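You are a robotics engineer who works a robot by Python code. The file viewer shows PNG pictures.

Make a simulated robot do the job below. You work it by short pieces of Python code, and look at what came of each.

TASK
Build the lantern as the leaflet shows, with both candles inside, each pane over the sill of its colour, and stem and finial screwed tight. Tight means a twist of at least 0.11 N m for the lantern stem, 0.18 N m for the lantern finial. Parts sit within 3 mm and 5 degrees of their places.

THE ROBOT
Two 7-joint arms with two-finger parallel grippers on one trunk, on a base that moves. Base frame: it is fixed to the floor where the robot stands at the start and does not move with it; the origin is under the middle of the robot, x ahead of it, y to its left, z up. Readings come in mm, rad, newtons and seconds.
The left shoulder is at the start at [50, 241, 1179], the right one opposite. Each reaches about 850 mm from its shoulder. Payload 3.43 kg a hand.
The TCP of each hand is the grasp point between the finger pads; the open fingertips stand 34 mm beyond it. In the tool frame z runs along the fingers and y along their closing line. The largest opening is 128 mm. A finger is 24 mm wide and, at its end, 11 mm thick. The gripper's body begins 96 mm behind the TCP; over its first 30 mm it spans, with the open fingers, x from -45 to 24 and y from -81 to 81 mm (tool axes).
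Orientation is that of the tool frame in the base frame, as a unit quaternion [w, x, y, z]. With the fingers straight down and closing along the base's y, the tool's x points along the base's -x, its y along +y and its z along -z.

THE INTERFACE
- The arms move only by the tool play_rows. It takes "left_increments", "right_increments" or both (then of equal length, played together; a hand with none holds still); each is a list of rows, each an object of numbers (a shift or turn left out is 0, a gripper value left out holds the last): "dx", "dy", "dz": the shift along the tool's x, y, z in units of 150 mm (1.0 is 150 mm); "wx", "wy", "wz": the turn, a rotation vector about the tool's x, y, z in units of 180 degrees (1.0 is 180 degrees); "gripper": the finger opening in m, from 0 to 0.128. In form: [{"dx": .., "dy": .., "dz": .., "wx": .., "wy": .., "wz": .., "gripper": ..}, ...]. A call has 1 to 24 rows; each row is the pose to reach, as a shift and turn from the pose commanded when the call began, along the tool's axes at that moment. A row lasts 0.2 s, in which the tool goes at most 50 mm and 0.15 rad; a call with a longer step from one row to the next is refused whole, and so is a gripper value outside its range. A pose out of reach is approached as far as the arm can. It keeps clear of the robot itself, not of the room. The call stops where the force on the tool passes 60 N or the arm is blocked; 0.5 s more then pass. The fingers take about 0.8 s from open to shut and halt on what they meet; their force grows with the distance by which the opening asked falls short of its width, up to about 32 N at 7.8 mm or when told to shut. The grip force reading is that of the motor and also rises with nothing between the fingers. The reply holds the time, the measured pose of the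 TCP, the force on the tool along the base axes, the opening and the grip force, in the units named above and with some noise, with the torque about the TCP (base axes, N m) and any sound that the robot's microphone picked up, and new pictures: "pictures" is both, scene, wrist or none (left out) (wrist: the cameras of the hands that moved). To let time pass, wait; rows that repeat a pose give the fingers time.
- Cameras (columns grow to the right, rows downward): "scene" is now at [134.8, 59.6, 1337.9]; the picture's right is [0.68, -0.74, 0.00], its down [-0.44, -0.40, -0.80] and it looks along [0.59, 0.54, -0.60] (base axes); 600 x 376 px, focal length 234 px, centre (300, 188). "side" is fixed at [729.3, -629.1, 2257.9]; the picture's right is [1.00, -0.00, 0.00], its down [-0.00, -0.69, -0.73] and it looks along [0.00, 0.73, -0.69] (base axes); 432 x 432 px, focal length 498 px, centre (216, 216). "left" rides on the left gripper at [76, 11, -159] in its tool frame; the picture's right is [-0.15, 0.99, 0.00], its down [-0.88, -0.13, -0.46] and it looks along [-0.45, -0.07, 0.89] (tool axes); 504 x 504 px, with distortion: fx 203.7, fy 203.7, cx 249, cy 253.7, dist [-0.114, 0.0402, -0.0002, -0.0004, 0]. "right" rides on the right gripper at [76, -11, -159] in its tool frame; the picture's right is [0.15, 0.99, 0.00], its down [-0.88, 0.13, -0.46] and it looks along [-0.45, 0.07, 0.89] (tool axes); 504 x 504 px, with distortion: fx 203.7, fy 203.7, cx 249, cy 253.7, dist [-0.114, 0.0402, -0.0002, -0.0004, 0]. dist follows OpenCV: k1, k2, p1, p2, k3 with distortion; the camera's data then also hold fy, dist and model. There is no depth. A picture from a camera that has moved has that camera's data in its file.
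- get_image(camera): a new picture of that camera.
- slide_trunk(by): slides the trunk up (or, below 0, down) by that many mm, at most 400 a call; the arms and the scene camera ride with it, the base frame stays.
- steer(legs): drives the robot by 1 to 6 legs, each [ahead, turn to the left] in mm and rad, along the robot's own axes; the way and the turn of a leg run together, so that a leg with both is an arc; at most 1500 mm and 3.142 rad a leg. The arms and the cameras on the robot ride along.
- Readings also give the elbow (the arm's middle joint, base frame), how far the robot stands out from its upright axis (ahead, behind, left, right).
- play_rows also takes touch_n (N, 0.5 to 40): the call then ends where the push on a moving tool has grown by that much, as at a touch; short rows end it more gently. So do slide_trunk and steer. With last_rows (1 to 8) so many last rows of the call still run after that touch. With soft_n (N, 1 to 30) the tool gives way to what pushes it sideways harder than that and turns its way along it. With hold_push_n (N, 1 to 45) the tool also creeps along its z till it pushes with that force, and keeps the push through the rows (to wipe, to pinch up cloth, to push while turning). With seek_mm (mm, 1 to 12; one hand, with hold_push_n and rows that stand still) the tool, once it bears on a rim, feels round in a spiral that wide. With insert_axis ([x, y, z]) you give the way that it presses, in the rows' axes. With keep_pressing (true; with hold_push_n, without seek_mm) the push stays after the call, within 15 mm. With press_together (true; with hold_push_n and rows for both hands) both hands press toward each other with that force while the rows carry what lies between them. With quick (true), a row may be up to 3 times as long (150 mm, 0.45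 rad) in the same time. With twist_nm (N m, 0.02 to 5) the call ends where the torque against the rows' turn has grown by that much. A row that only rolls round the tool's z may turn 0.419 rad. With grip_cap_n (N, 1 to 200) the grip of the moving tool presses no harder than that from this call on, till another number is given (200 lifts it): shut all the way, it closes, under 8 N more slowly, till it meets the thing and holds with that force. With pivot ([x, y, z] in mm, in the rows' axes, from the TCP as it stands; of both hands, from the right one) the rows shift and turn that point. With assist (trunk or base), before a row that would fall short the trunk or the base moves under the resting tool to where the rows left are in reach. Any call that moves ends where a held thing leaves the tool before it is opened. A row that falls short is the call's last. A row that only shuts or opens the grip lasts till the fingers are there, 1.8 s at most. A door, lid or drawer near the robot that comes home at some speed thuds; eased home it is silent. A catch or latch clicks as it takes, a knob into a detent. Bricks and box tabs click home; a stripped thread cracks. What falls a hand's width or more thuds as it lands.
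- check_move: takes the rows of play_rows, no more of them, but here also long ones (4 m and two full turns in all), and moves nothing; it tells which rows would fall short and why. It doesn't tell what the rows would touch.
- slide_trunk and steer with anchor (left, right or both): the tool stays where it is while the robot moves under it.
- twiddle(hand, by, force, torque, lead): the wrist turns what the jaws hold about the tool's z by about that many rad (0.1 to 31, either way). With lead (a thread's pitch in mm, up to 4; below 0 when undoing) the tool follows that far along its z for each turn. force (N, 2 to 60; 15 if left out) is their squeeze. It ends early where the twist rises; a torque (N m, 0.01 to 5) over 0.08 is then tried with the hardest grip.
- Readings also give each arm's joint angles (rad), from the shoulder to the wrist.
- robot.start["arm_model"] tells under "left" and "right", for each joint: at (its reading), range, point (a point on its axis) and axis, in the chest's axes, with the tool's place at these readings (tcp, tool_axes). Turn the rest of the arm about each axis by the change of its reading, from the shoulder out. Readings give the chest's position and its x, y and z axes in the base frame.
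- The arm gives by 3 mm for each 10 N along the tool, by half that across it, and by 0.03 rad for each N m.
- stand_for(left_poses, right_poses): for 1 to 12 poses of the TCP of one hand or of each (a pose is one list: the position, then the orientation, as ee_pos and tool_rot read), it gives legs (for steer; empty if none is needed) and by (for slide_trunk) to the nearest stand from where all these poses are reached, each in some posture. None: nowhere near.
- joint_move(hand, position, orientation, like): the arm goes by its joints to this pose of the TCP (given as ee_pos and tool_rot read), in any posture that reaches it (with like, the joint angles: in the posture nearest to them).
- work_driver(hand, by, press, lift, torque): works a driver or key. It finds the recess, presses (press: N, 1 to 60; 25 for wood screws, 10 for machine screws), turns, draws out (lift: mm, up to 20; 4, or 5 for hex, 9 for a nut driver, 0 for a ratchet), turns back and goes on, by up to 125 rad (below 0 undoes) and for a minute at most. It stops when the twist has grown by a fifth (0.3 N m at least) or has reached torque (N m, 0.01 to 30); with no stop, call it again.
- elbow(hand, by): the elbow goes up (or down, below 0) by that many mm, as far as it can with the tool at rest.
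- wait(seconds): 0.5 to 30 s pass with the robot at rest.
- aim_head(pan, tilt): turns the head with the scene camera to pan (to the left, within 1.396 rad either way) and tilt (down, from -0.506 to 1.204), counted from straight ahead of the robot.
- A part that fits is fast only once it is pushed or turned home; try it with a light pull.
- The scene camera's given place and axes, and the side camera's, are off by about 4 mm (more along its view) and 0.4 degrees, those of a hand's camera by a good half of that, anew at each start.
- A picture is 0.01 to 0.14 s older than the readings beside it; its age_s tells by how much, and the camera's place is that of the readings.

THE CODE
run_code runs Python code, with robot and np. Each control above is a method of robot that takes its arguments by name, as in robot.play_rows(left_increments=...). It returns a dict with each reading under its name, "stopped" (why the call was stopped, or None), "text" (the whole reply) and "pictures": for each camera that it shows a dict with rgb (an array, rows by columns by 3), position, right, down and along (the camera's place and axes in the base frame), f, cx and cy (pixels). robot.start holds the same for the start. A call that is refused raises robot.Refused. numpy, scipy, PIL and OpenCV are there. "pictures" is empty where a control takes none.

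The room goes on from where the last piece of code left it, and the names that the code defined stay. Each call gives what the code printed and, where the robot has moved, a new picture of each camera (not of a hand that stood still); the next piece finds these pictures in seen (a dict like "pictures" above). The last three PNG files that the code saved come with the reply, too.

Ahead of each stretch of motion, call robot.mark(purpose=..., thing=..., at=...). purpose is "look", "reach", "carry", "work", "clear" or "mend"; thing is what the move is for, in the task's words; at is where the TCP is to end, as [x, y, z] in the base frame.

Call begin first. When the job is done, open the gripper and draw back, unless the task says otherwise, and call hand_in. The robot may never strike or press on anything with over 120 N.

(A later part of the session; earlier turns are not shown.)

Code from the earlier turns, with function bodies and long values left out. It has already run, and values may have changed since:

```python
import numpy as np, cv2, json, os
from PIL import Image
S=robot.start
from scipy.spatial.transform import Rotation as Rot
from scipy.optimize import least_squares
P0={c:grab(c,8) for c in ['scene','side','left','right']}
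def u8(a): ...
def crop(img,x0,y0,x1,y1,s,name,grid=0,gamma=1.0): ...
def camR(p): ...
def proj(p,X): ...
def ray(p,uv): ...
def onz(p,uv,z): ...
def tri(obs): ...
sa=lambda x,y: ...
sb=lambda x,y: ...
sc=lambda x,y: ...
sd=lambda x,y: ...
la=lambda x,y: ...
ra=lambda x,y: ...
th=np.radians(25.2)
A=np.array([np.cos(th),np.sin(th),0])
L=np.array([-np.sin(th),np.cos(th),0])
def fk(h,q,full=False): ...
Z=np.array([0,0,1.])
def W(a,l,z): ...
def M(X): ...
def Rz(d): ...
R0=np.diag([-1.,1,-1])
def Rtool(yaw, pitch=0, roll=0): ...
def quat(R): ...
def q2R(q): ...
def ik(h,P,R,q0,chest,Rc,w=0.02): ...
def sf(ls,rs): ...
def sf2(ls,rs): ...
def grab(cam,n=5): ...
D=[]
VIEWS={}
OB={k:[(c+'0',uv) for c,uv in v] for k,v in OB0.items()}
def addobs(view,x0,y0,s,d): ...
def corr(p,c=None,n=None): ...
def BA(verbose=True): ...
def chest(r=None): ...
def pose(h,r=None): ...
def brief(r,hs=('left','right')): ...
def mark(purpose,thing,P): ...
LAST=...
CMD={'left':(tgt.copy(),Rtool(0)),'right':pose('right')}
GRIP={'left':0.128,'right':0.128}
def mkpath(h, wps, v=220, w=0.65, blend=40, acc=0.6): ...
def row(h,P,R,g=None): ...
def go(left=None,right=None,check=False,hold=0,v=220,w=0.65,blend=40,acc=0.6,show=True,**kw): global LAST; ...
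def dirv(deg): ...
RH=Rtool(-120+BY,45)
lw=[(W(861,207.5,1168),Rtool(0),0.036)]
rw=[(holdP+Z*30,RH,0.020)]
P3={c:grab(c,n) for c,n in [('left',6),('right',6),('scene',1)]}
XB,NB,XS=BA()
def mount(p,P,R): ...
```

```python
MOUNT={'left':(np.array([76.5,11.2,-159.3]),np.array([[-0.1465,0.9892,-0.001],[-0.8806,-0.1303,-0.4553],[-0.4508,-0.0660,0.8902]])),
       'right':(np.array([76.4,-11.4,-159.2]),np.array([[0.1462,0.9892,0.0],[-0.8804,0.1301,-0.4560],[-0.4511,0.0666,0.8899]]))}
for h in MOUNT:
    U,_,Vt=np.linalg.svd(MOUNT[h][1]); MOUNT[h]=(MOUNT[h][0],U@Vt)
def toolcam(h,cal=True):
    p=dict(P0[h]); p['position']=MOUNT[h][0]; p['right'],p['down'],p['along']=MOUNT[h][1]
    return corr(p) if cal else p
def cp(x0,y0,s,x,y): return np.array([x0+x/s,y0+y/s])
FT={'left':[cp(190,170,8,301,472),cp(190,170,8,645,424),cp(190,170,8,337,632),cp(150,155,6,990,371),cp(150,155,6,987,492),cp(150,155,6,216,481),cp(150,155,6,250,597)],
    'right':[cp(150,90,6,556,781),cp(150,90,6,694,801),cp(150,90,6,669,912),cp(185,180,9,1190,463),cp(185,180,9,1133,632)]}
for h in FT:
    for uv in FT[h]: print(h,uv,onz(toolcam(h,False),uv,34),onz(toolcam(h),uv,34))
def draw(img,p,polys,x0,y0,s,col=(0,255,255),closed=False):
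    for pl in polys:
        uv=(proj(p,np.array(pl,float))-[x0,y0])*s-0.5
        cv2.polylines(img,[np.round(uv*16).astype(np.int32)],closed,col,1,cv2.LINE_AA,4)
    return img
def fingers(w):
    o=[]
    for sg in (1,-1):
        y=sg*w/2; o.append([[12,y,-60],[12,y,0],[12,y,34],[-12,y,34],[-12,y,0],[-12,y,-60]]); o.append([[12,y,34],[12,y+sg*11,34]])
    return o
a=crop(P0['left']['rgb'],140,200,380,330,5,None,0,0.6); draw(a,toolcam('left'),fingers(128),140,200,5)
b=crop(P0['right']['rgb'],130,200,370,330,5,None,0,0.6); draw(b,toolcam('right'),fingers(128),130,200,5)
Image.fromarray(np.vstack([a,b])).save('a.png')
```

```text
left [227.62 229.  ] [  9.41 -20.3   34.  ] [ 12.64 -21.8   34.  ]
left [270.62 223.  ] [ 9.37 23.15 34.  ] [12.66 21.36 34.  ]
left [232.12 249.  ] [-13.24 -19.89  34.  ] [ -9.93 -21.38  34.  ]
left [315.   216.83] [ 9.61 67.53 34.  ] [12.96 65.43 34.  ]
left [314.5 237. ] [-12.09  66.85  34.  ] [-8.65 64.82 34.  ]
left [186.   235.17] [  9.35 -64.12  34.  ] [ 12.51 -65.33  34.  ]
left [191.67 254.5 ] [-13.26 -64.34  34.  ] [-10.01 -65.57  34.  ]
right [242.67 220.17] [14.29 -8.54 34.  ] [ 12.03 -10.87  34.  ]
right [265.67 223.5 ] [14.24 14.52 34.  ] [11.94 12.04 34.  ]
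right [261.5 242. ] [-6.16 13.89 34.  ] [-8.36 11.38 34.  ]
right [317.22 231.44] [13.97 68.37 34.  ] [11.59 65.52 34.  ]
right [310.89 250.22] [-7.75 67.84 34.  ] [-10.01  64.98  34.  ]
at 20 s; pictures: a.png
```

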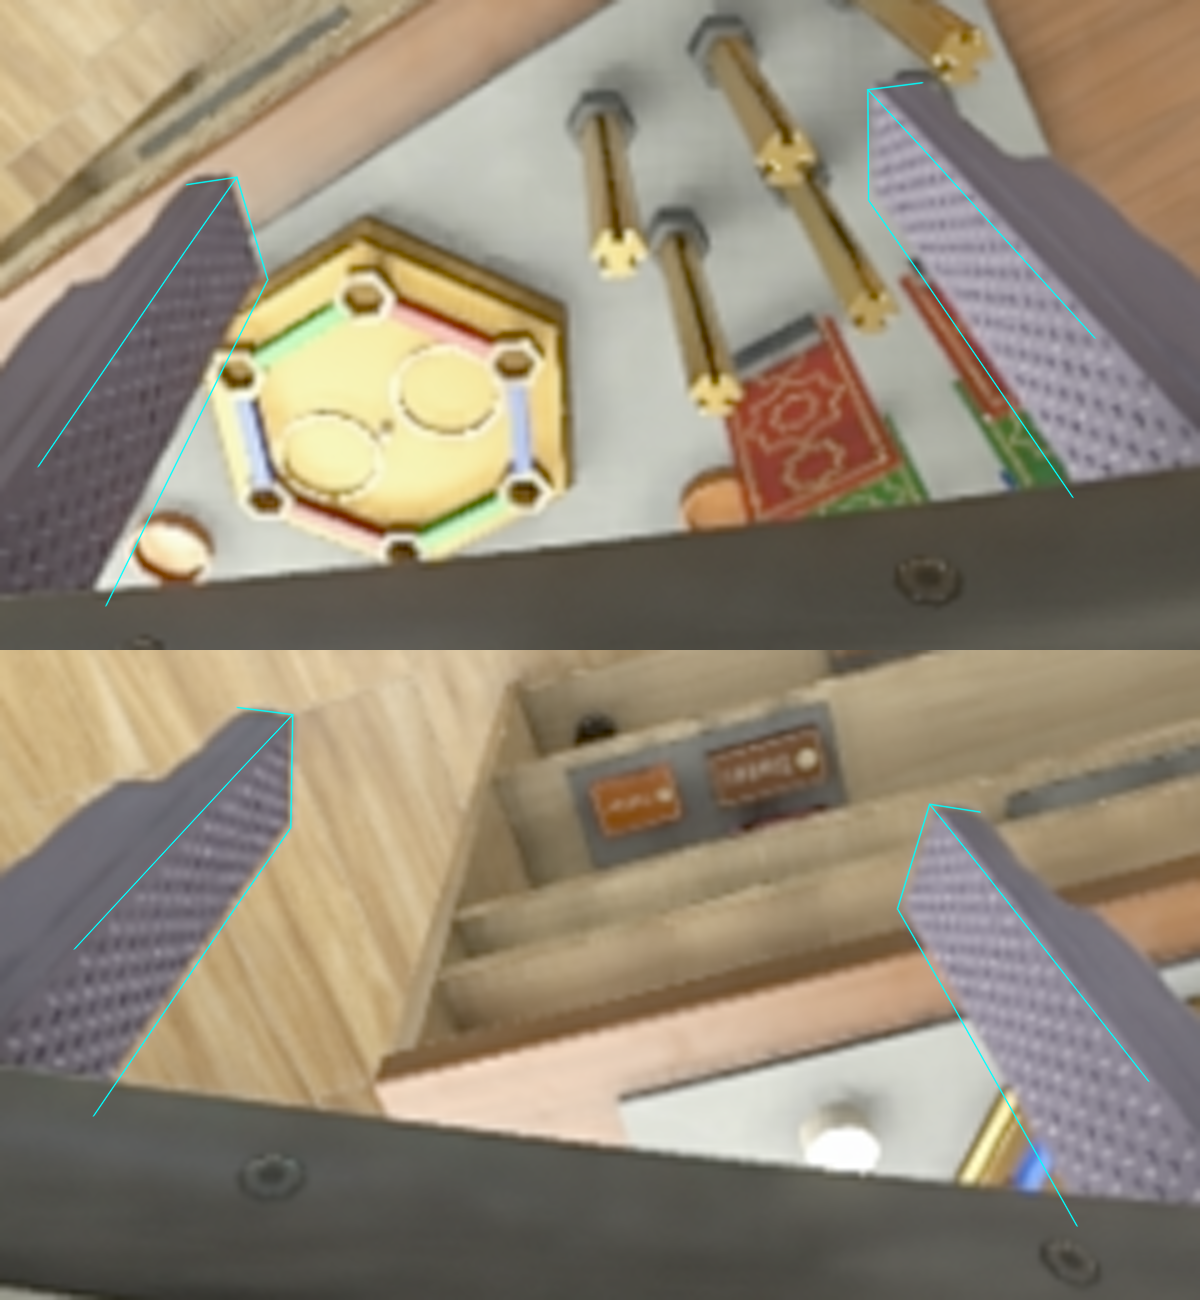

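```python
from scipy.ndimage import map_coordinates, gaussian_filter
def cv(name): return corr(VIEWS[name],None,NB.get(name))
def samp(img,uv):
    return np.stack([map_coordinates(img[...,k],[uv[...,1]-0.5,uv[...,0]-0.5],order=3,mode='nearest',prefilter=False) for k in range(img.shape[2])],-1)
def find_edges(p,X,T,rng=2.5,chroma=False):
    uv=proj(p,X); t=proj(p,X+T*0.5)-proj(p,X-T*0.5); t/=np.linalg.norm(t,axis=1,keepdims=True)+1e-9
    n=np.stack([-t[:,1],t[:,0]],1); ss=np.arange(-rng-0.5,rng+0.51,0.125)
    img=p['rgb']
    prof=np.mean([samp(img,uv[:,None,:]+n[:,None,:]*ss[None,:,None]+t[:,None,:]*o) for o in (-0.7,0,0.7)],0)
    g=np.linalg.norm(prof[:,8:]-prof[:,:-8],axis=2); s2=ss[4:-4]
    i=np.argmax(g*np.exp(-0.5*(s2/(1.2*rng))**2),1)
    for _ in range(6):
        ar=np.arange(len(i)); up=g[ar,np.minimum(i+1,len(s2)-1)]>g[ar,i]; dn=g[ar,np.maximum(i-1,0)]>g[ar,i]; i=i+up*1-(dn&~up)*1
    ok=(i>0)&(i<len(s2)-1); gi=g[np.arange(len(i)),i]
    H,Wd=img.shape[:2]; ok&=(uv[:,0]>2)&(uv[:,0]<Wd-2)&(uv[:,1]>2)&(uv[:,1]<H-2)&(gi>6)
    return uv+n*s2[i][:,None],n,ok*np.minimum(gi/25,1)
def edgefit(views,model,x0,sig,rngs=(2.5,1.5,1.2),camfn=None,verbose=True,px=0.35):
    x=np.array(x0,float); x0=x.copy(); sig=np.array(sig,float)
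    cam=(lambda x,i:views[i]) if camfn is None else camfn
    for rng in rngs:
        E=[find_edges(cam(x,i),*model(x,i),rng) for i in range(len(views))]
        def f(x,det=False):
            rs=[]
            for i,(e,n,w) in enumerate(E):
                d=((proj(cam(x,i),model(x,i)[0])-e)*n).sum(1)
                rs.append(d[w>0] if det else w*d/px/(1+(d/0.6)**2)**0.35*0.5)
            return rs if det else np.concatenate(rs+[(x-x0)/sig])
        s=least_squares(f,x); x=s.x
    sd_=np.sqrt(np.diag(np.linalg.inv(s.jac.T@s.jac)))
    if verbose: print('fit',x,'\n +-',sd_,'n/med',[(len(d),round(float(np.median(np.abs(d))),2) if len(d) else 0) for d in f(x,True)])
    return x,E
def cylsil(p,B,T_,r,ts):
    ax=(T_-B)/np.linalg.norm(T_-B); C=B+np.outer(ts,T_-B); v=p['position']-C; v-=np.outer(v@ax,ax); d=np.linalg.norm(v,axis=1,keepdims=True); v/=d
    s=np.cross(ax,v); r=np.reshape(r,(-1,1))*np.ones((len(C),1)); k=r/d
    X=np.vstack([C+r*(k*v+np.sqrt(1-k*k)*s),C+r*(k*v-np.sqrt(1-k*k)*s)]); return X,np.tile(ax,(len(X),1))
def circ(C,r,n=36,a0=0,a1=360,R=None):
    an=np.radians(np.linspace(a0,a1,n,endpoint=(a1-a0)<360)); R=np.array([A,L,Z]).T if R is None else R
    return C+r*(np.outer(np.cos(an),R[:,0])+np.outer(np.sin(an),R[:,1])), -np.outer(np.sin(an),R[:,0])+np.outer(np.cos(an),R[:,1])
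def seg(a,b,n,m=0.1):
    t=np.linspace(m,1-m,n); return a+np.outer(t,b-a),np.tile((b-a)/np.linalg.norm(b-a),(n,1))
def cat(ls): return np.vstack([l[0] for l in ls]),np.vstack([l[1] for l in ls])
def showpts(p,X,E=None,pad=10,size=600,gamma=0.8,polys=None,box=None):
    uv=proj(p,X); H,Wd=p['rgb'].shape[:2]
    x0,y0=np.maximum(np.floor(uv.min(0))-pad,0).astype(int); x1,y1=np.minimum(np.ceil(uv.max(0))+pad,[Wd,H]).astype(int)
    if box: x0,y0,x1,y1=box
    s=max(1,int(size/max(x1-x0,y1-y0))); im=crop(p['rgb'],x0,y0,x1,y1,s,None,0,gamma)
    if polys: draw(im,p,polys,x0,y0,s)
    else:
        for q in (uv-[x0,y0])*s-0.5: cv2.circle(im,tuple(np.round(q*16).astype(int)),16,(0,255,255),-1,cv2.LINE_AA,4)
    if E is not None:
        for q in (E[0][E[2]>0]-[x0,y0])*s-0.5: cv2.circle(im,tuple(np.round(q*16).astype(int)),12,(255,0,255),-1,cv2.LINE_AA,4)
    cv2.putText(im,f'{x0},{y0} x{s}',(2,12),0,0.45,(255,255,0),1)
    return im
def montage(ims,name):
    H=max(i.shape[0] for i in ims); Image.fromarray(np.hstack([np.pad(i,((0,H-i.shape[0]),(0,4),(0,0))) for i in ims])).save(name)
vs=[cv(n) for n in ['left3','right3','scene3','left2']]
def stem_model(x,i):
    B=W(x[0],x[1],900); T_=W(x[2],x[3],1100)
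    zs=np.arange(1005,1095,3.); zk=np.arange(964,988,3.); zl=np.arange(925,950,3.)
    ls=[cylsil(vs[i],B,T_,x[4],(zs-900)/200),cylsil(vs[i],B,T_,x[5],(zk-900)/200)]
    if i in(1,2): ls.append(cylsil(vs[i],B,T_,x[4],(zl-900)/200))
    return cat(ls)
xs,E=edgefit(vs,stem_model,[860.5,204.2,861,204,5,8],[3,3,3,3,1,1])
montage([showpts(vs[i],stem_model(xs,i)[0],E[i],pad=14) for i in range(4)],'a.png')
```

```text
fit [861.4  204.65 860.65 204.22   4.75   8.57] 
 +- [0.55 0.3  0.39 0.2  0.09 0.17] n/med [(65, 0.3), (63, 0.06), (87, 0.2), (74, 0.07)]
at 20 s; pictures: a.png
```

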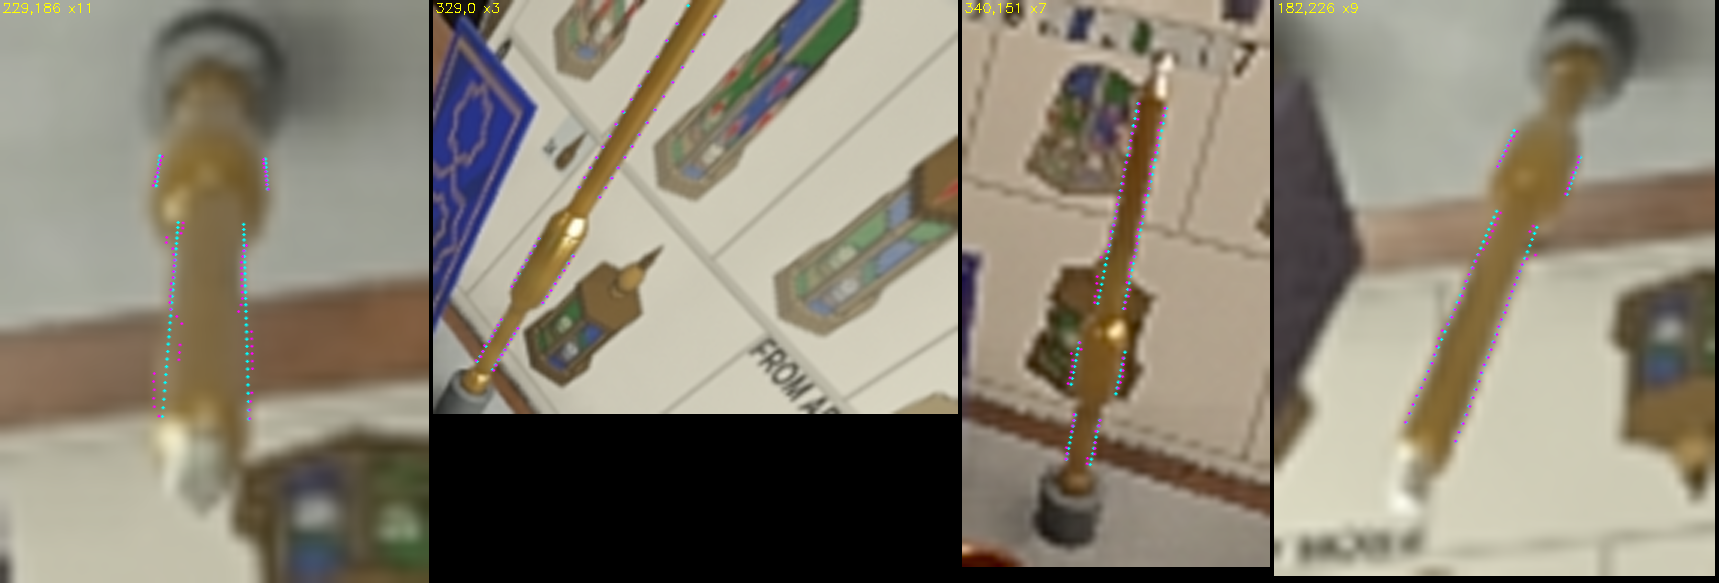

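```python
def visible_mask(p,X,occl):
    return np.ones(len(X),bool)
BP=dict(R=75.2,zs=914.5,hw=4.5,zk=917.3,ao=12.0,ai=9.0,zp=904.5,rr=24.5,ro=34.0,zr=907.)
def base_parts(p,C,yaw,B,skip=(),what=('sill','sock','ring')):
    ls=[]; cp_=p['position']
    for k in range(6):
        an=yaw+60*k; n=dirv(an); t=dirv(an+90); ap=B['R']*np.cos(np.pi/6); mid=C+n*ap
        if 'sill' in what and ('s',k) not in skip:
            side=np.sign((cp_-(mid+Z*B['zs']))@n+1e-9); hl=B['R']/2-B['ao']-3
            ls.append(seg(mid-side*n*B['hw']-t*hl+Z*B['zs'],mid-side*n*B['hw']+t*hl+Z*B['zs'],8))
            if abs((cp_-mid)@n)>B['hw']+25: ls.append(seg(mid+side*n*B['hw']-t*hl+Z*B['zp'],mid+side*n*B['hw']+t*hl+Z*B['zp'],6,0.2))
        if 'sock' in what and ('k',k) not in skip:
            c0=C+dirv(an+30)*B['R']+Z*B['zk']
            for j in range(6):
                nj=dirv(yaw+30+60*j); tj=dirv(yaw+120+60*j)
                ls.append(seg(c0+nj*B['ai']-tj*B['ai']*0.577,c0+nj*B['ai']+tj*B['ai']*0.577,2,0.3))
    return cat(ls)
vn=['left3','right3','left2','scene1','right1','left1']
vs=[cv(n) for n in vn]
skips={'left3':[('k',3),('s',4)],'right3':[('k',3),('k',4),('s',4),('s',5),('s',3)],'left1':[('k',1)]}
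ks=['R','zs','hw','zk','ai','zp']
def bm(x,i):
    B=dict(BP); B.update(zip(ks,x[3:]))
    return base_parts(vs[i],W(x[0],x[1],0),x[2],B,skips.get(vn[i],()))
xb,E=edgefit(vs,bm,[655.0,116.5,-0.45]+[BP[k] for k in ks],[2,2,1,1,3,1,3,1,3],rngs=(1.5,1.2,1.0))
print(dict(zip(ks,xb[3:].round(2))))
montage([showpts(vs[i],bm(xb,i)[0],E[i],pad=6,size=760) for i in (1,2)],'a.png')
```

```text
fit [655.4  116.22  -0.65  75.06 918.33   3.92 917.16   8.55 906.24] 
 +- [0.08 0.09 0.08 0.08 0.39 0.16 0.2  0.08 0.4 ] n/med [(117, 0.13), (90, 0.21), (142, 0.12), (153, 0.24), (137, 0.23), (124, 0.15)]
{'R': np.float64(75.06), 'zs': np.float64(918.33), 'hw': np.float64(3.92), 'zk': np.float64(917.16), 'ai': np.float64(8.55), 'zp': np.float64(906.24)}
at 20 s; pictures: a.png
```

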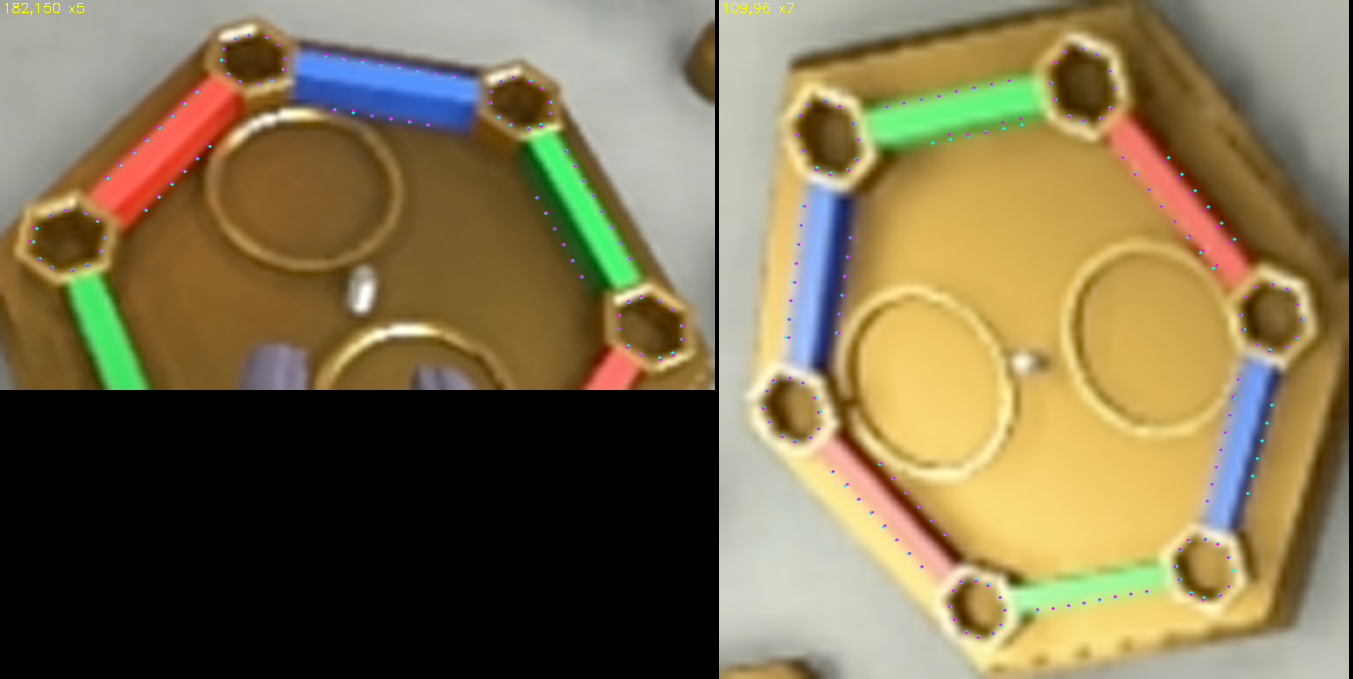

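```python
_mk=mkpath
def mkpath(h,wps,v=220,w=0.65,blend=40,acc=0.6):
    f,dur=_mk(h,[(wp[0],wp[1] if len(wp)>1 else None,float(i+1)) for i,wp in enumerate(wps)],v,w,blend,acc)
    Gs=[GRIP[h]]
    for wp in wps: Gs.append(wp[2] if len(wp)>2 and wp[2] is not None else Gs[-1])
    def g(u):
        P,R,k=f(u); i=1 if k<=1 else int(np.ceil(k-1e-9)); return P,R,Gs[min(i,len(Gs)-1)]
    return g,dur
def grip(h,g,n=1,show=True,**kw):
    global LAST
    LAST=robot.play_rows(**{h+'_increments':[dict(gripper=float(g))]*n},**kw); GRIP[h]=g
    if show: brief(LAST,(h,))
    return LAST
def brief(r,hs=('left','right')):
    print('t',r['t'],'stopped:',r['stopped'])
    for h in hs:
        P,R=pose(h,r); e=Rot.from_matrix(Rz(np.degrees(th)).T@R@R0.T).as_euler('ZYX',degrees=True)
        print(' ',h,M(P),'ypr',e,'w',r[h+'_grip_width'],'gf',r[h+'_gripper_force'],'F',M(np.array(r[h+'_wrist_force'])),'T',M(np.array(r[h+'_ft_torque'])),'q',np.array(r[h+'_joint angles']))
    std=('t:','trunk travel','robot x','stands out','chest ','head pan','left joints allow','right joints allow')+tuple(h+'_'+k for h in('left','right') for k in('ee_pos','tool_rot','wrist_force:','ft_torque:','grip_width','gripper_force','joint angles','elbow'))
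    ex=[l for l in r['text'].split('\n') if not l.startswith(std)]
    if ex: print('  ',' | '.join(ex))
BC=W(655.4,116.2,0); BY=-0.65; BP.update(R=75.0,zs=917.8,hw=4.0,zk=917.3,ai=8.55,zp=905.8)
mark('reach','lantern stem',W(860.9,204.3,1058))
go(left=[(W(860.8,204.5,1135),None,0.036),(W(860.8,204.5,1058),None)],right=[(W(613.5,45.5,957),RH)],v=150,blend=15)
grip('left',0.0)
P4={c:grab(c,n) for c,n in [('left',4),('right',4)]}
a=crop(P4['left']['rgb'],205,190,305,320,6,None,10); b=crop(P4['right']['rgb'],170,130,340,290,5,None,10)
montage([a,b],'a.png')
```

```text
t 21.7 stopped: None
  left [ 860.18  203.41 1058.7 ] ypr [-0.02  0.14 -0.09] w 36.7 gf 0.1 F [0.13 0.05 0.  ] T [-0.01  0.02  0.02] q [ 1.92  0.49 -2.05  1.01  2.   -1.49  0.73]
  right [612.05  47.2  957.2 ] ypr [-120.49   45.1    -0.27] w 21.0 gf 0.1 F [0.22 0.01 0.9 ] T [-0.04 -0.01 -0.02] q [ 1.28  0.65 -1.59  2.04 -1.92  0.72  0.08]
t 22.5 stopped: None
  left [ 860.17  203.64 1058.9 ] ypr [-0.02  0.14 -0.09] w 9.3 gf 32.8 F [-0.24  0.67  0.9 ] T [ 0.06 -0.02 -0.02] q [ 1.92  0.49 -2.05  1.01  2.   -1.49  0.73]
   left_mean force: [-0.09, 0.13, 0.43] | right_mean force: [0.17, 0.22, -0.37]
at 23 s; pictures: scene, right, left, side, a.png
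```

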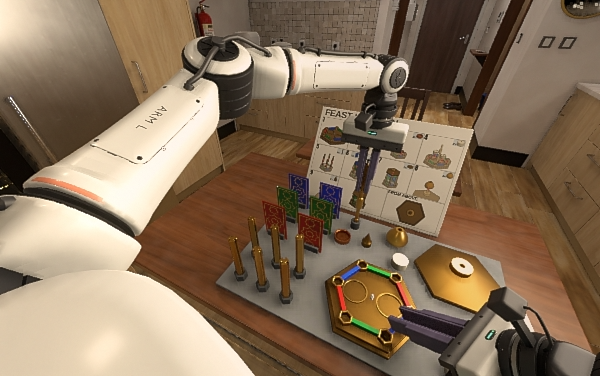

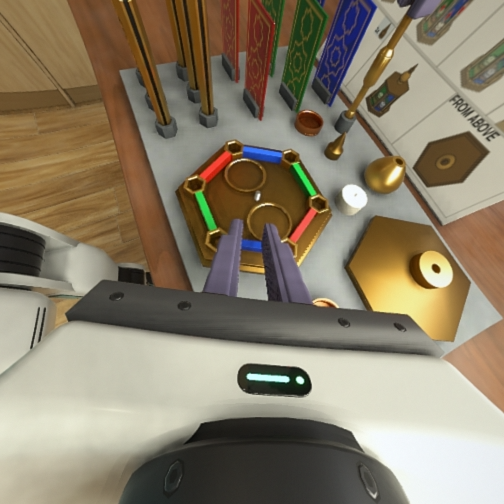

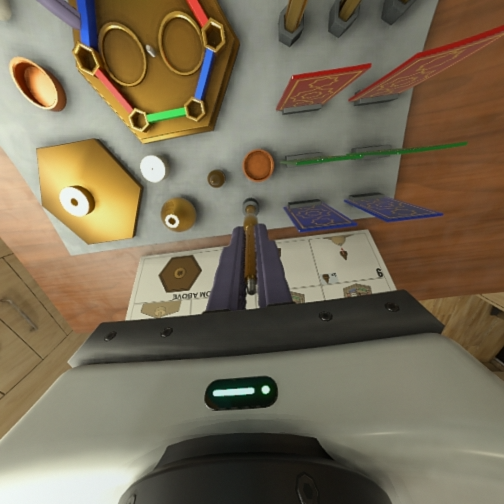

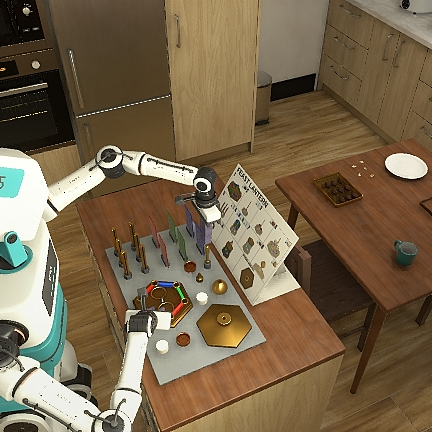

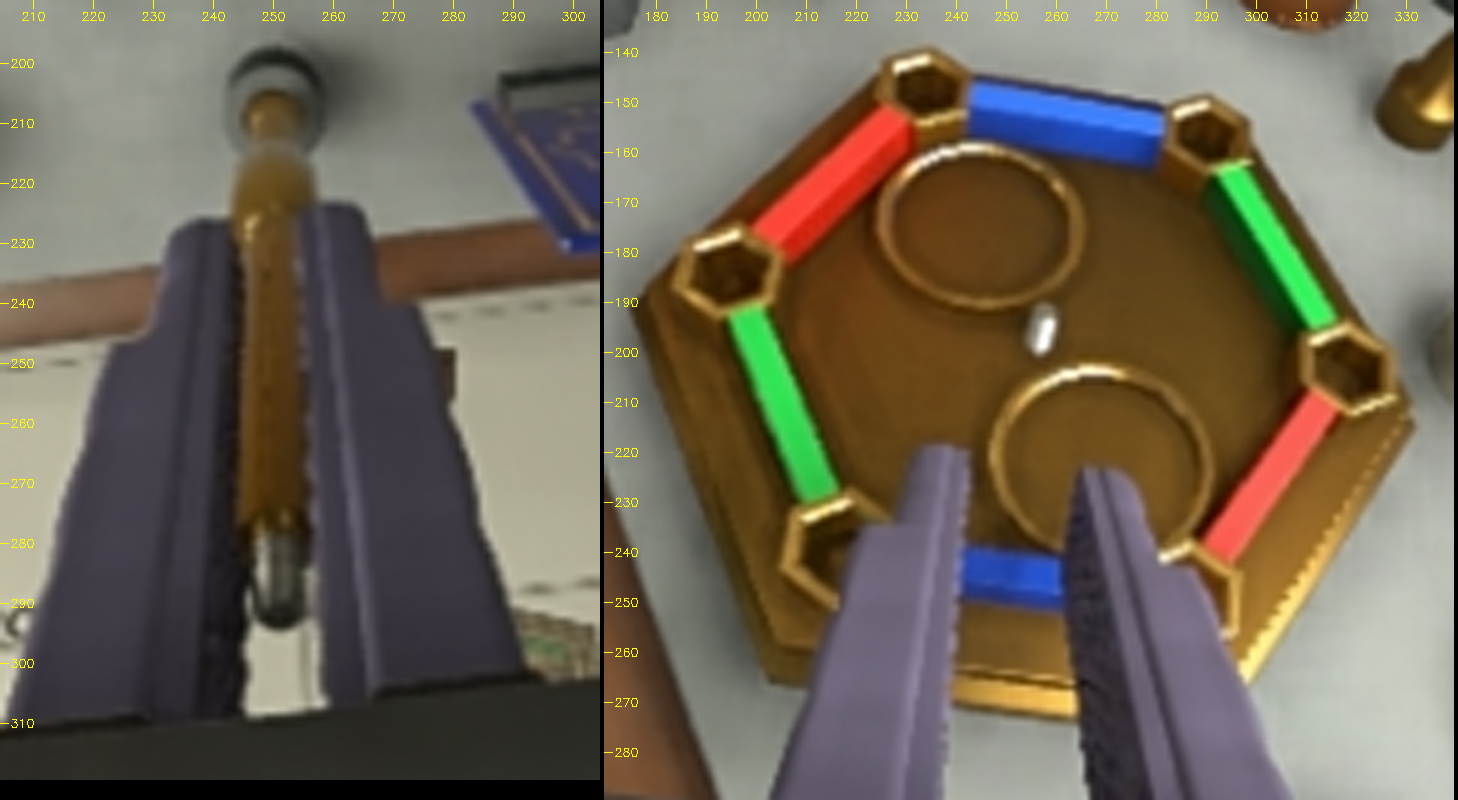

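```python
for c_ in P4: VIEWS[c_+'4']=P4[c_]
def press(h,n,rows=8,**kw):
    global LAST
    ax=CMD[h][1].T@np.array([0,0,-1.])
    LAST=robot.play_rows(**{h+'_increments':[dict(dz=0.0)]*rows},hold_push_n=n,insert_axis=[float(v) for v in ax],**kw)
    CMD[h]=(pose(h)[0],CMD[h][1]); brief(LAST,(h,)); return LAST
mark('work','lantern base, held down',W(613.5,45.5,950))
press('right',14,rows=8,keep_pressing=True)
mark('carry','lantern stem',W(655.4,116.2,1076))
go(left=[(W(860.8,204.5,1120),None),(W(655.6,116.6,1120),None),(W(655.6,116.6,1099),None)],v=200,blend=[25,12],show=False); brief(LAST)
P5={c:grab(c,n) for c,n in [('left',5),('right',6),('scene',2)]}
a=crop(P5['left']['rgb'],190,160,310,320,5,None,10); b=crop(P5['right']['rgb'],220,0,310,215,4,None,10); c_=crop(P5['scene']['rgb'],345,190,420,320,6,None,10)
montage([a,b,c_],'a.png')
```

```text
t 24.3 stopped: None
  right [614.47  48.82 952.  ] ypr [-120.15   46.2     0.18] w 20.9 gf 0.1 F [-0.07 -0.63 14.5 ] T [ 0.24 -0.03  0.03] q [ 1.26  0.66 -1.59  2.02 -1.93  0.69  0.06]
   left_mean force: [0.18, 0.25, -0.06] | right_mean force: [-0.18, -0.67, 10.39] | right_still pressing with: 14
t 27.7 stopped: None
  left [ 656.44  114.06 1098.4 ] ypr [-0.02  0.16 -0.2 ] w 9.3 gf 31.8 F [ 0.09  0.18 -1.6 ] T [0.   0.03 0.01] q [ 2.18  0.51 -1.98  1.78  2.08 -1.4   1.41]
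  right [614.38  48.64 951.9 ] ypr [-120.25   46.17    0.14] w 21.0 gf 0.0 F [ 0.77  1.41 14.  ] T [ 0.22 -0.07  0.03] q [ 1.26  0.66 -1.59  2.02 -1.93  0.69  0.06]
   right_still pressing with: 14
at 28 s; pictures: scene, right, left, side, a.png
```

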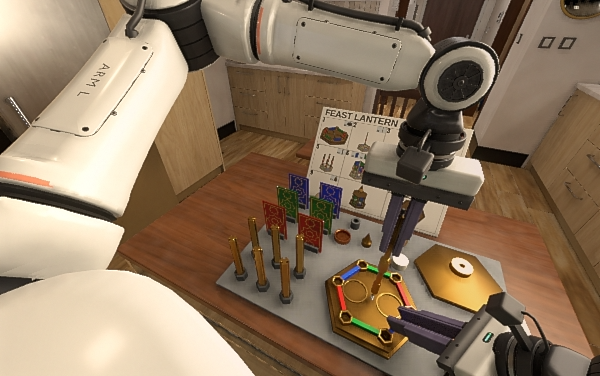

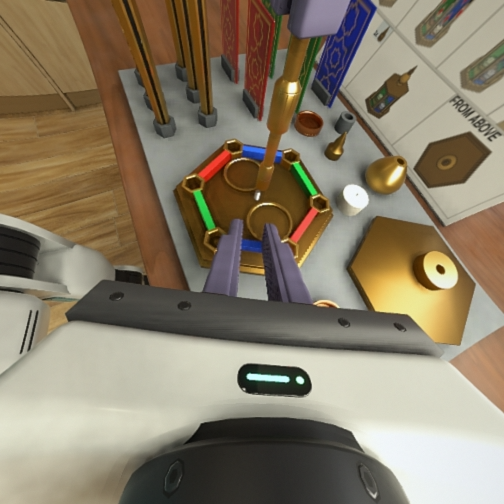

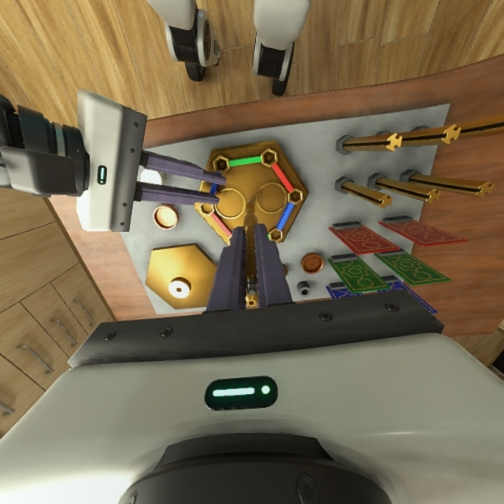

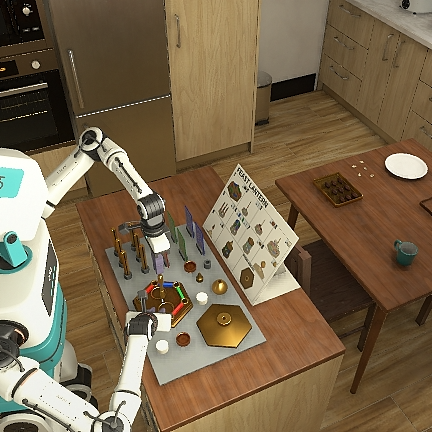

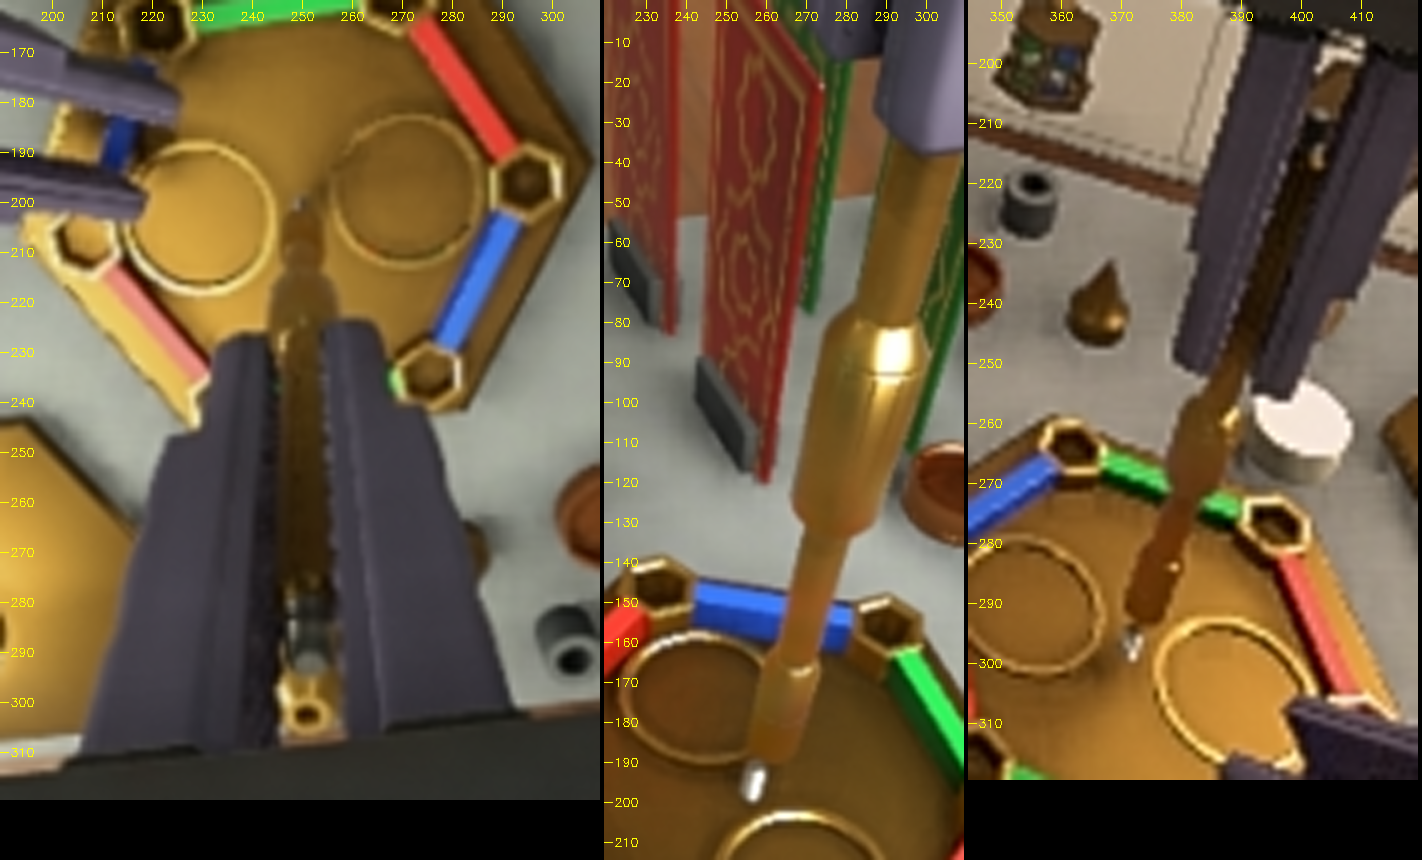

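```python
RM=np.array([A,L,Z]).T
def handboxes(h,r=None):
    r=r or LAST; P,R=pose(h,r); w=r[h+'_grip_width']/2; o=[]
    for sg in(1,-1):
        o.append((P+R@np.array([0,sg*(w+6.5),17]),R,np.array([13.5,7.5,18.5])))
        o.append((P+R@np.array([0,sg*(w+10),-48]),R,np.array([14,11,50])))
    o.append((P+R@np.array([-10,0,-135]),R,np.array([37,84,41])))
    o.append((P+R@np.array([0,0,-230]),R,np.array([55,55,60])))
    return o
def occluded(p,X,boxes,eps=1.5):
    oc=np.zeros(len(X),bool); C=p['position']
    for c0,R,hx in boxes:
        o=(C-c0)@R
        if np.all(np.abs(o)<hx): continue
        d=(X-C)@R; ln=np.linalg.norm(d,axis=1)
        with np.errstate(divide='ignore',invalid='ignore'):
            t1=(-hx-o)/d; t2=(hx-o)/d
        tn=np.nanmax(np.minimum(t1,t2),1); tf=np.nanmin(np.maximum(t1,t2),1)
        oc|=(tn<tf)&(tn>0)&(tn<1-eps/ln)
    return oc
def edgefit(views,model,x0,sig,rngs=(2.5,1.5,1.2),camfn=None,verbose=True,px=0.35,boxes=None):
    x=np.array(x0,float); x0=x.copy(); sig=np.array(sig,float)
    cam=(lambda x,i:views[i]) if camfn is None else camfn
    for rng in rngs:
        E=[]
        for i in range(len(views)):
            X,T=model(x,i); e,n,w=find_edges(cam(x,i),X,T,rng)
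            bx=boxes if boxes is not None else views[i].get('boxes')
            if bx: w=w*~occluded(views[i],X,bx)
            w=w*(((X-views[i]['position'])@views[i]['along'])>20)
            E.append((e,n,w))
        def f(x,det=False):
            rs=[]
            for i,(e,n,w) in enumerate(E):
                d=((proj(cam(x,i),model(x,i)[0])-e)*n).sum(1); d=np.where(w>0,d,0)
                rs.append(d[w>0] if det else w*d/px/(1+(d/0.6)**2)**0.35*0.5)
            return rs if det else np.concatenate(rs+[(x-x0)/sig])
        s=least_squares(f,x); x=s.x
    sd_=np.sqrt(np.diag(np.linalg.inv(s.jac.T@s.jac))); k=verbose if type(verbose)==int else len(x)
    if verbose: print('fit',x[:k],'+-',sd_[:k],'n/med',[(len(d),round(float(np.median(np.abs(d))),2) if len(d) else 0) for d in f(x,True)])
    return x,E
def base_parts(p,C,yaw,B,skip=(),what=('sill','sock','ring')):
    ls=[]; cp_=p['position']
    for k in range(6):
        an=yaw+60*k; n=dirv(an); t=dirv(an+90); ap=B['R']*np.cos(np.pi/6); mid=C+n*ap
        dn=(cp_-(BC+dirv(BY+60*k)*ap))@dirv(BY+60*k)
        if 'sill' in what and ('s',k) not in skip:
            side=np.sign(dn+1e-9); hl=B['R']/2-B['ao']-3
            ls.append(seg(mid-side*n*B['hw']-t*hl+Z*B['zs'],mid-side*n*B['hw']+t*hl+Z*B['zs'],8))
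            if abs(dn)>B['hw']+40: ls.append(seg(mid+side*n*B['hw']-t*hl+Z*B['zp'],mid+side*n*B['hw']+t*hl+Z*B['zp'],6,0.2))
            elif abs(dn)<B['hw']+15: ls.append(seg(mid+side*n*B['hw']-t*hl+Z*B['zs'],mid+side*n*B['hw']+t*hl+Z*B['zs'],8))
        if 'sock' in what and ('k',k) not in skip:
            c0=C+dirv(an+30)*B['R']+Z*B['zk']
            for j in range(6):
                nj=dirv(yaw+30+60*j); tj=dirv(yaw+120+60*j)
                ls.append(seg(c0+nj*B['ai']-tj*B['ai']*0.577,c0+nj*B['ai']+tj*B['ai']*0.577,2,0.3))
    return cat(ls)
EXTRA=[]   # boxes of built parts
SKIP=[]    # base features covered by built parts
def snap(*cams,n=5):
    o=[]
    for c in cams:
        p=grab(c,n if c in('left','right') else 1); p['boxes']=handboxes('left')+handboxes('right'); p['r']=LAST; o.append(p)
    return o
def regviews(ps,extra=(),sigb=(1.5,1.5,0.7),update=True,show=None):
    global BC,BY
    vs=[corr(p) for p in ps]
    for v in vs: v['boxes']=list(v.get('boxes',[]))+EXTRA+list(extra)
    cam=lambda x,i: corr(vs[i],np.zeros(6),x[3+6*i:9+6*i])
    md=lambda x,i: base_parts(vs[i],W(x[0],x[1],0),x[2],BP,SKIP)
    x,E=edgefit(vs,md,list(M(BC)[:2])+[BY]+[0]*6*len(vs),list(sigb)+[.9,.9,.9,1.5,1.5,1.5]*len(vs),rngs=(2.0,1.3,1.0),camfn=cam,verbose=3)
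    print('  view shifts',[x[3+6*i:9+6*i].round(1).tolist() for i in range(len(vs))])
    out=[cam(x,i) for i in range(len(vs))]
    for o,p in zip(out,ps): o['boxes']=list(p.get('boxes',[]))
    if show: montage([showpts(out[i],md(x,i)[0],E[i],pad=5,size=520) for i in range(len(vs))],show)
    if update: BC=W(x[0],x[1],0); BY=x[2]
    return out
for c_ in P5: P5[c_]['boxes']=handboxes('left')+handboxes('right')
stembox=(W(656,115,1030),RM,np.array([9,9,105]))
vs=regviews([P5['right'],P5['scene'],P5['left']],[stembox],show='a.png')
def stem_model(x,i):
    B=W(x[0],x[1],927); T_=W(x[2],x[3],1127); t=lambda a,b,s=2.5:(np.arange(a,b,s)-927)/200
    ls=[cylsil(vs[i],B,T_,x[4],t(1040,1066)),cylsil(vs[i],B,T_,x[5],t(1000,1028)),cylsil(vs[i],B,T_,x[4],t(962,988)),cylsil(vs[i],B,T_,x[6],t(930,952,2))]
    return cat(ls)
xs,E=edgefit(vs,stem_model,[656,115.5,656,115.5,4.75,8.57,6.5],[3,3,3,3,.3,.3,1])
montage([showpts(vs[i],stem_model(xs,i)[0],E[i],pad=14,size=750) for i in range(2)],'b.png')
print('stud',[onz(vs[0],cp(220,0,4,757-604,768),917)@RM])
```

```text
fit [655.33 116.02  -0.64] +- [0.58 0.58 0.13] n/med [(113, 0.24), (116, 0.16), (100, 0.13)]
  view shifts [[0.1, 1.0, 0.0, -0.4, 0.2, -0.5], [0.3, -0.1, 0.3, -0.0, 0.2, -0.2], [1.1, -0.3, 0.1, 0.3, 0.8, 0.8]]
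fit [657.84 114.96 658.18 116.44   5.13   8.62   7.14] +- [0.3  0.21 0.48 0.42 0.1  0.12 0.16] n/med [(71, 0.18), (80, 0.38), (63, 0.3)]
stud [array([656.16, 117.07, 917.  ])]
at 28 s; pictures: a.png, b.png
```

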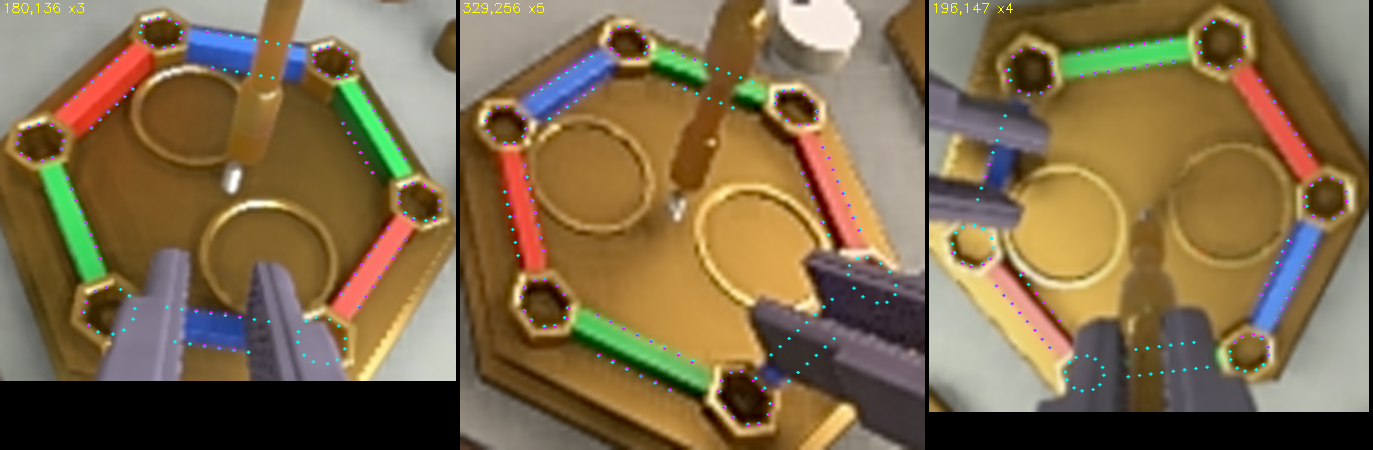

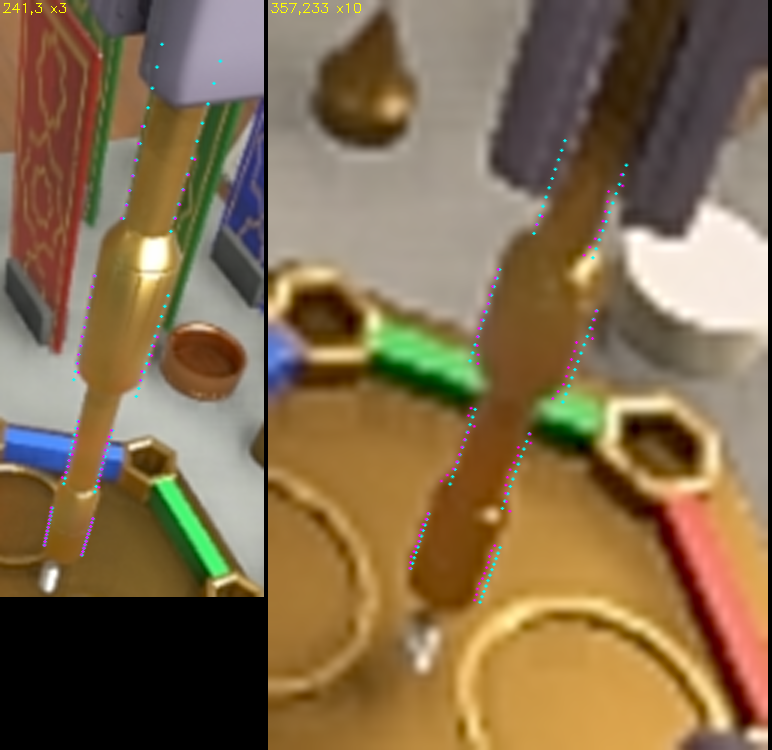

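```python
P_=CMD['left'][0]+W(-2.4,0.9,0)
go(left=[(P_-Z*3,None),(P_-Z*24,None)],v=25,blend=2,acc=0.2,touch_n=3)
print(M(P_))
p6=snap('right','scene')
a=crop(p6[0]['rgb'],225,130,295,215,8,None,10); c_=crop(p6[1]['rgb'],355,265,400,315,12,None,10)
montage([a,c_],'a.png')
```

```text
t 29.4 stopped: stopped in row 6 (left hand): the force on the tool changed by as much as was asked; the commanded pose now lies on the row's line, as far along as the tool got
  left [ 653.92  116.46 1080.5 ] ypr [-0.02  0.02 -0.11] w 9.3 gf 32.3 F [ 3.01 -2.3  -1.5 ] T [ 0.03 -0.   -0.02] q [ 2.16  0.52 -2.01  1.82  2.05 -1.35  1.43]
   right_still pressing with: 14 | stopped in row 6 (left hand): the force on the tool changed by as much as was asked; the commanded pose now lies on the row's line, as far along as the tool got
[ 653.2  117.5 1099. ]
at 29 s; pictures: scene, left, side, a.png
```

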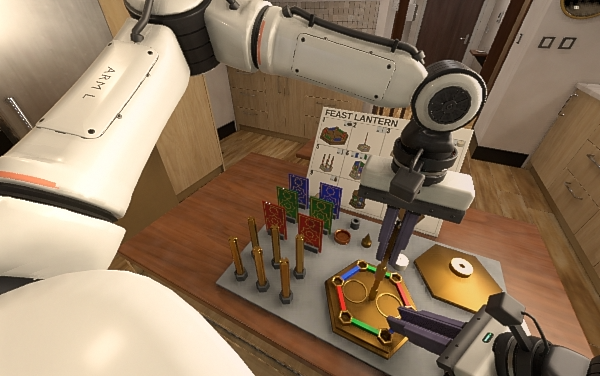

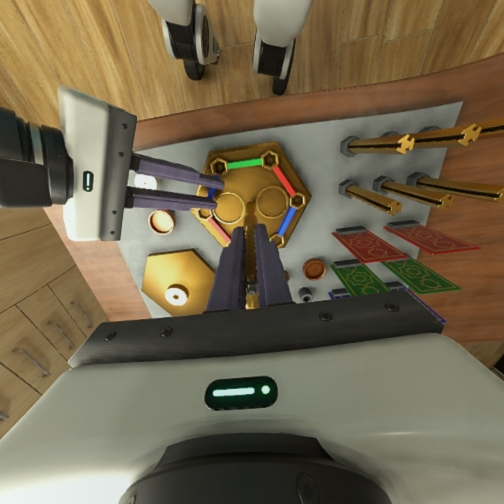

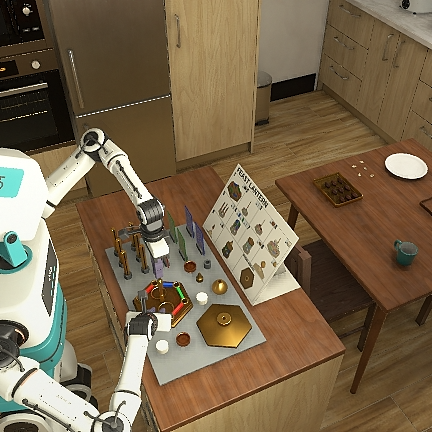

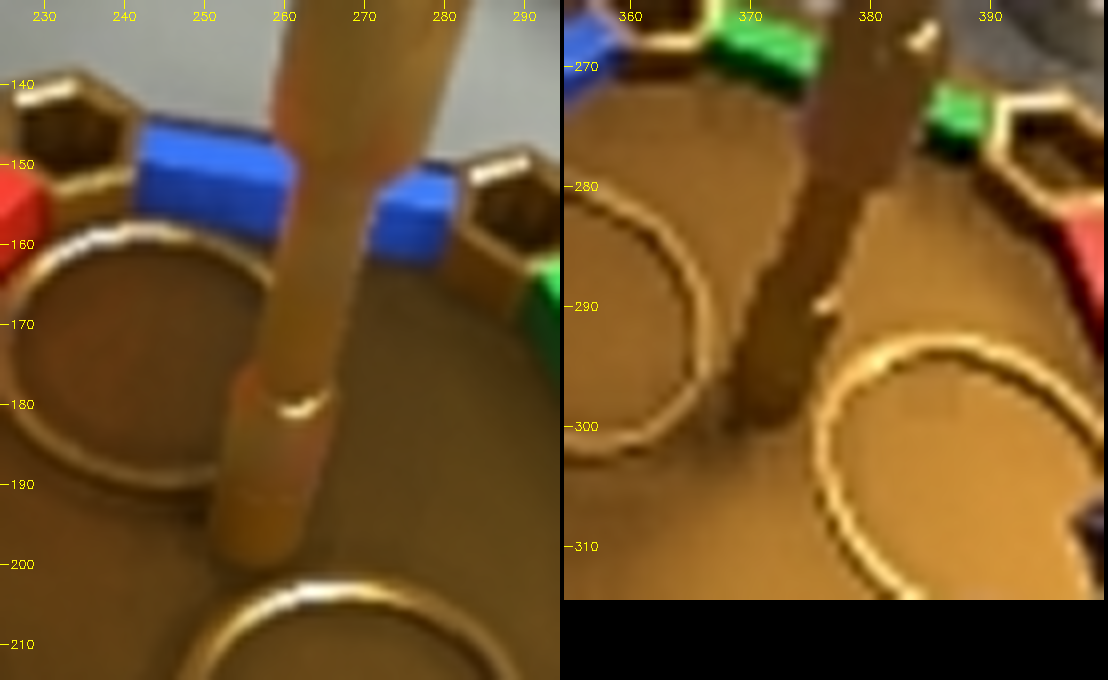

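```python
mark('work','lantern stem',pose('left')[0]-Z*3)
LAST=robot.twiddle(hand='left',by=25,force=18,torque=0.16,lead=1.0); brief(LAST)
p6=snap('right','left')
a=crop(p6[0]['rgb'],225,130,295,215,8,None,10); c_=crop(p6[1]['rgb'],205,190,305,320,5,None,10)
montage([a,c_],'a.png')
```

```text
t 95.8 stopped: None
  left [ 656.89  115.95 1075.  ] ypr [119.05  -0.51  -0.08] w 16.5 gf 0.0 F [-0.04 -0.31  0.3 ] T [ 0.03  0.02 -0.03] q [ 1.41  0.49 -1.08  1.8   1.52 -2.01 -2.64]
  right [614.38  48.64 951.9 ] ypr [-120.29   46.09    0.04] w 20.9 gf 0.1 F [-0.1   0.27 14.6 ] T [ 0.24 -0.08  0.01] q [ 1.26  0.66 -1.59  2.02 -1.93  0.69  0.06]
   left_mean force: [-0.04, 0.13, -0.27] | right_mean force: [0.1, -0.17, 13.74] | right_still pressing with: 14 | fingers rolled: 23.038 | strokes: 8
at 96 s; pictures: scene, left, side, a.png
```

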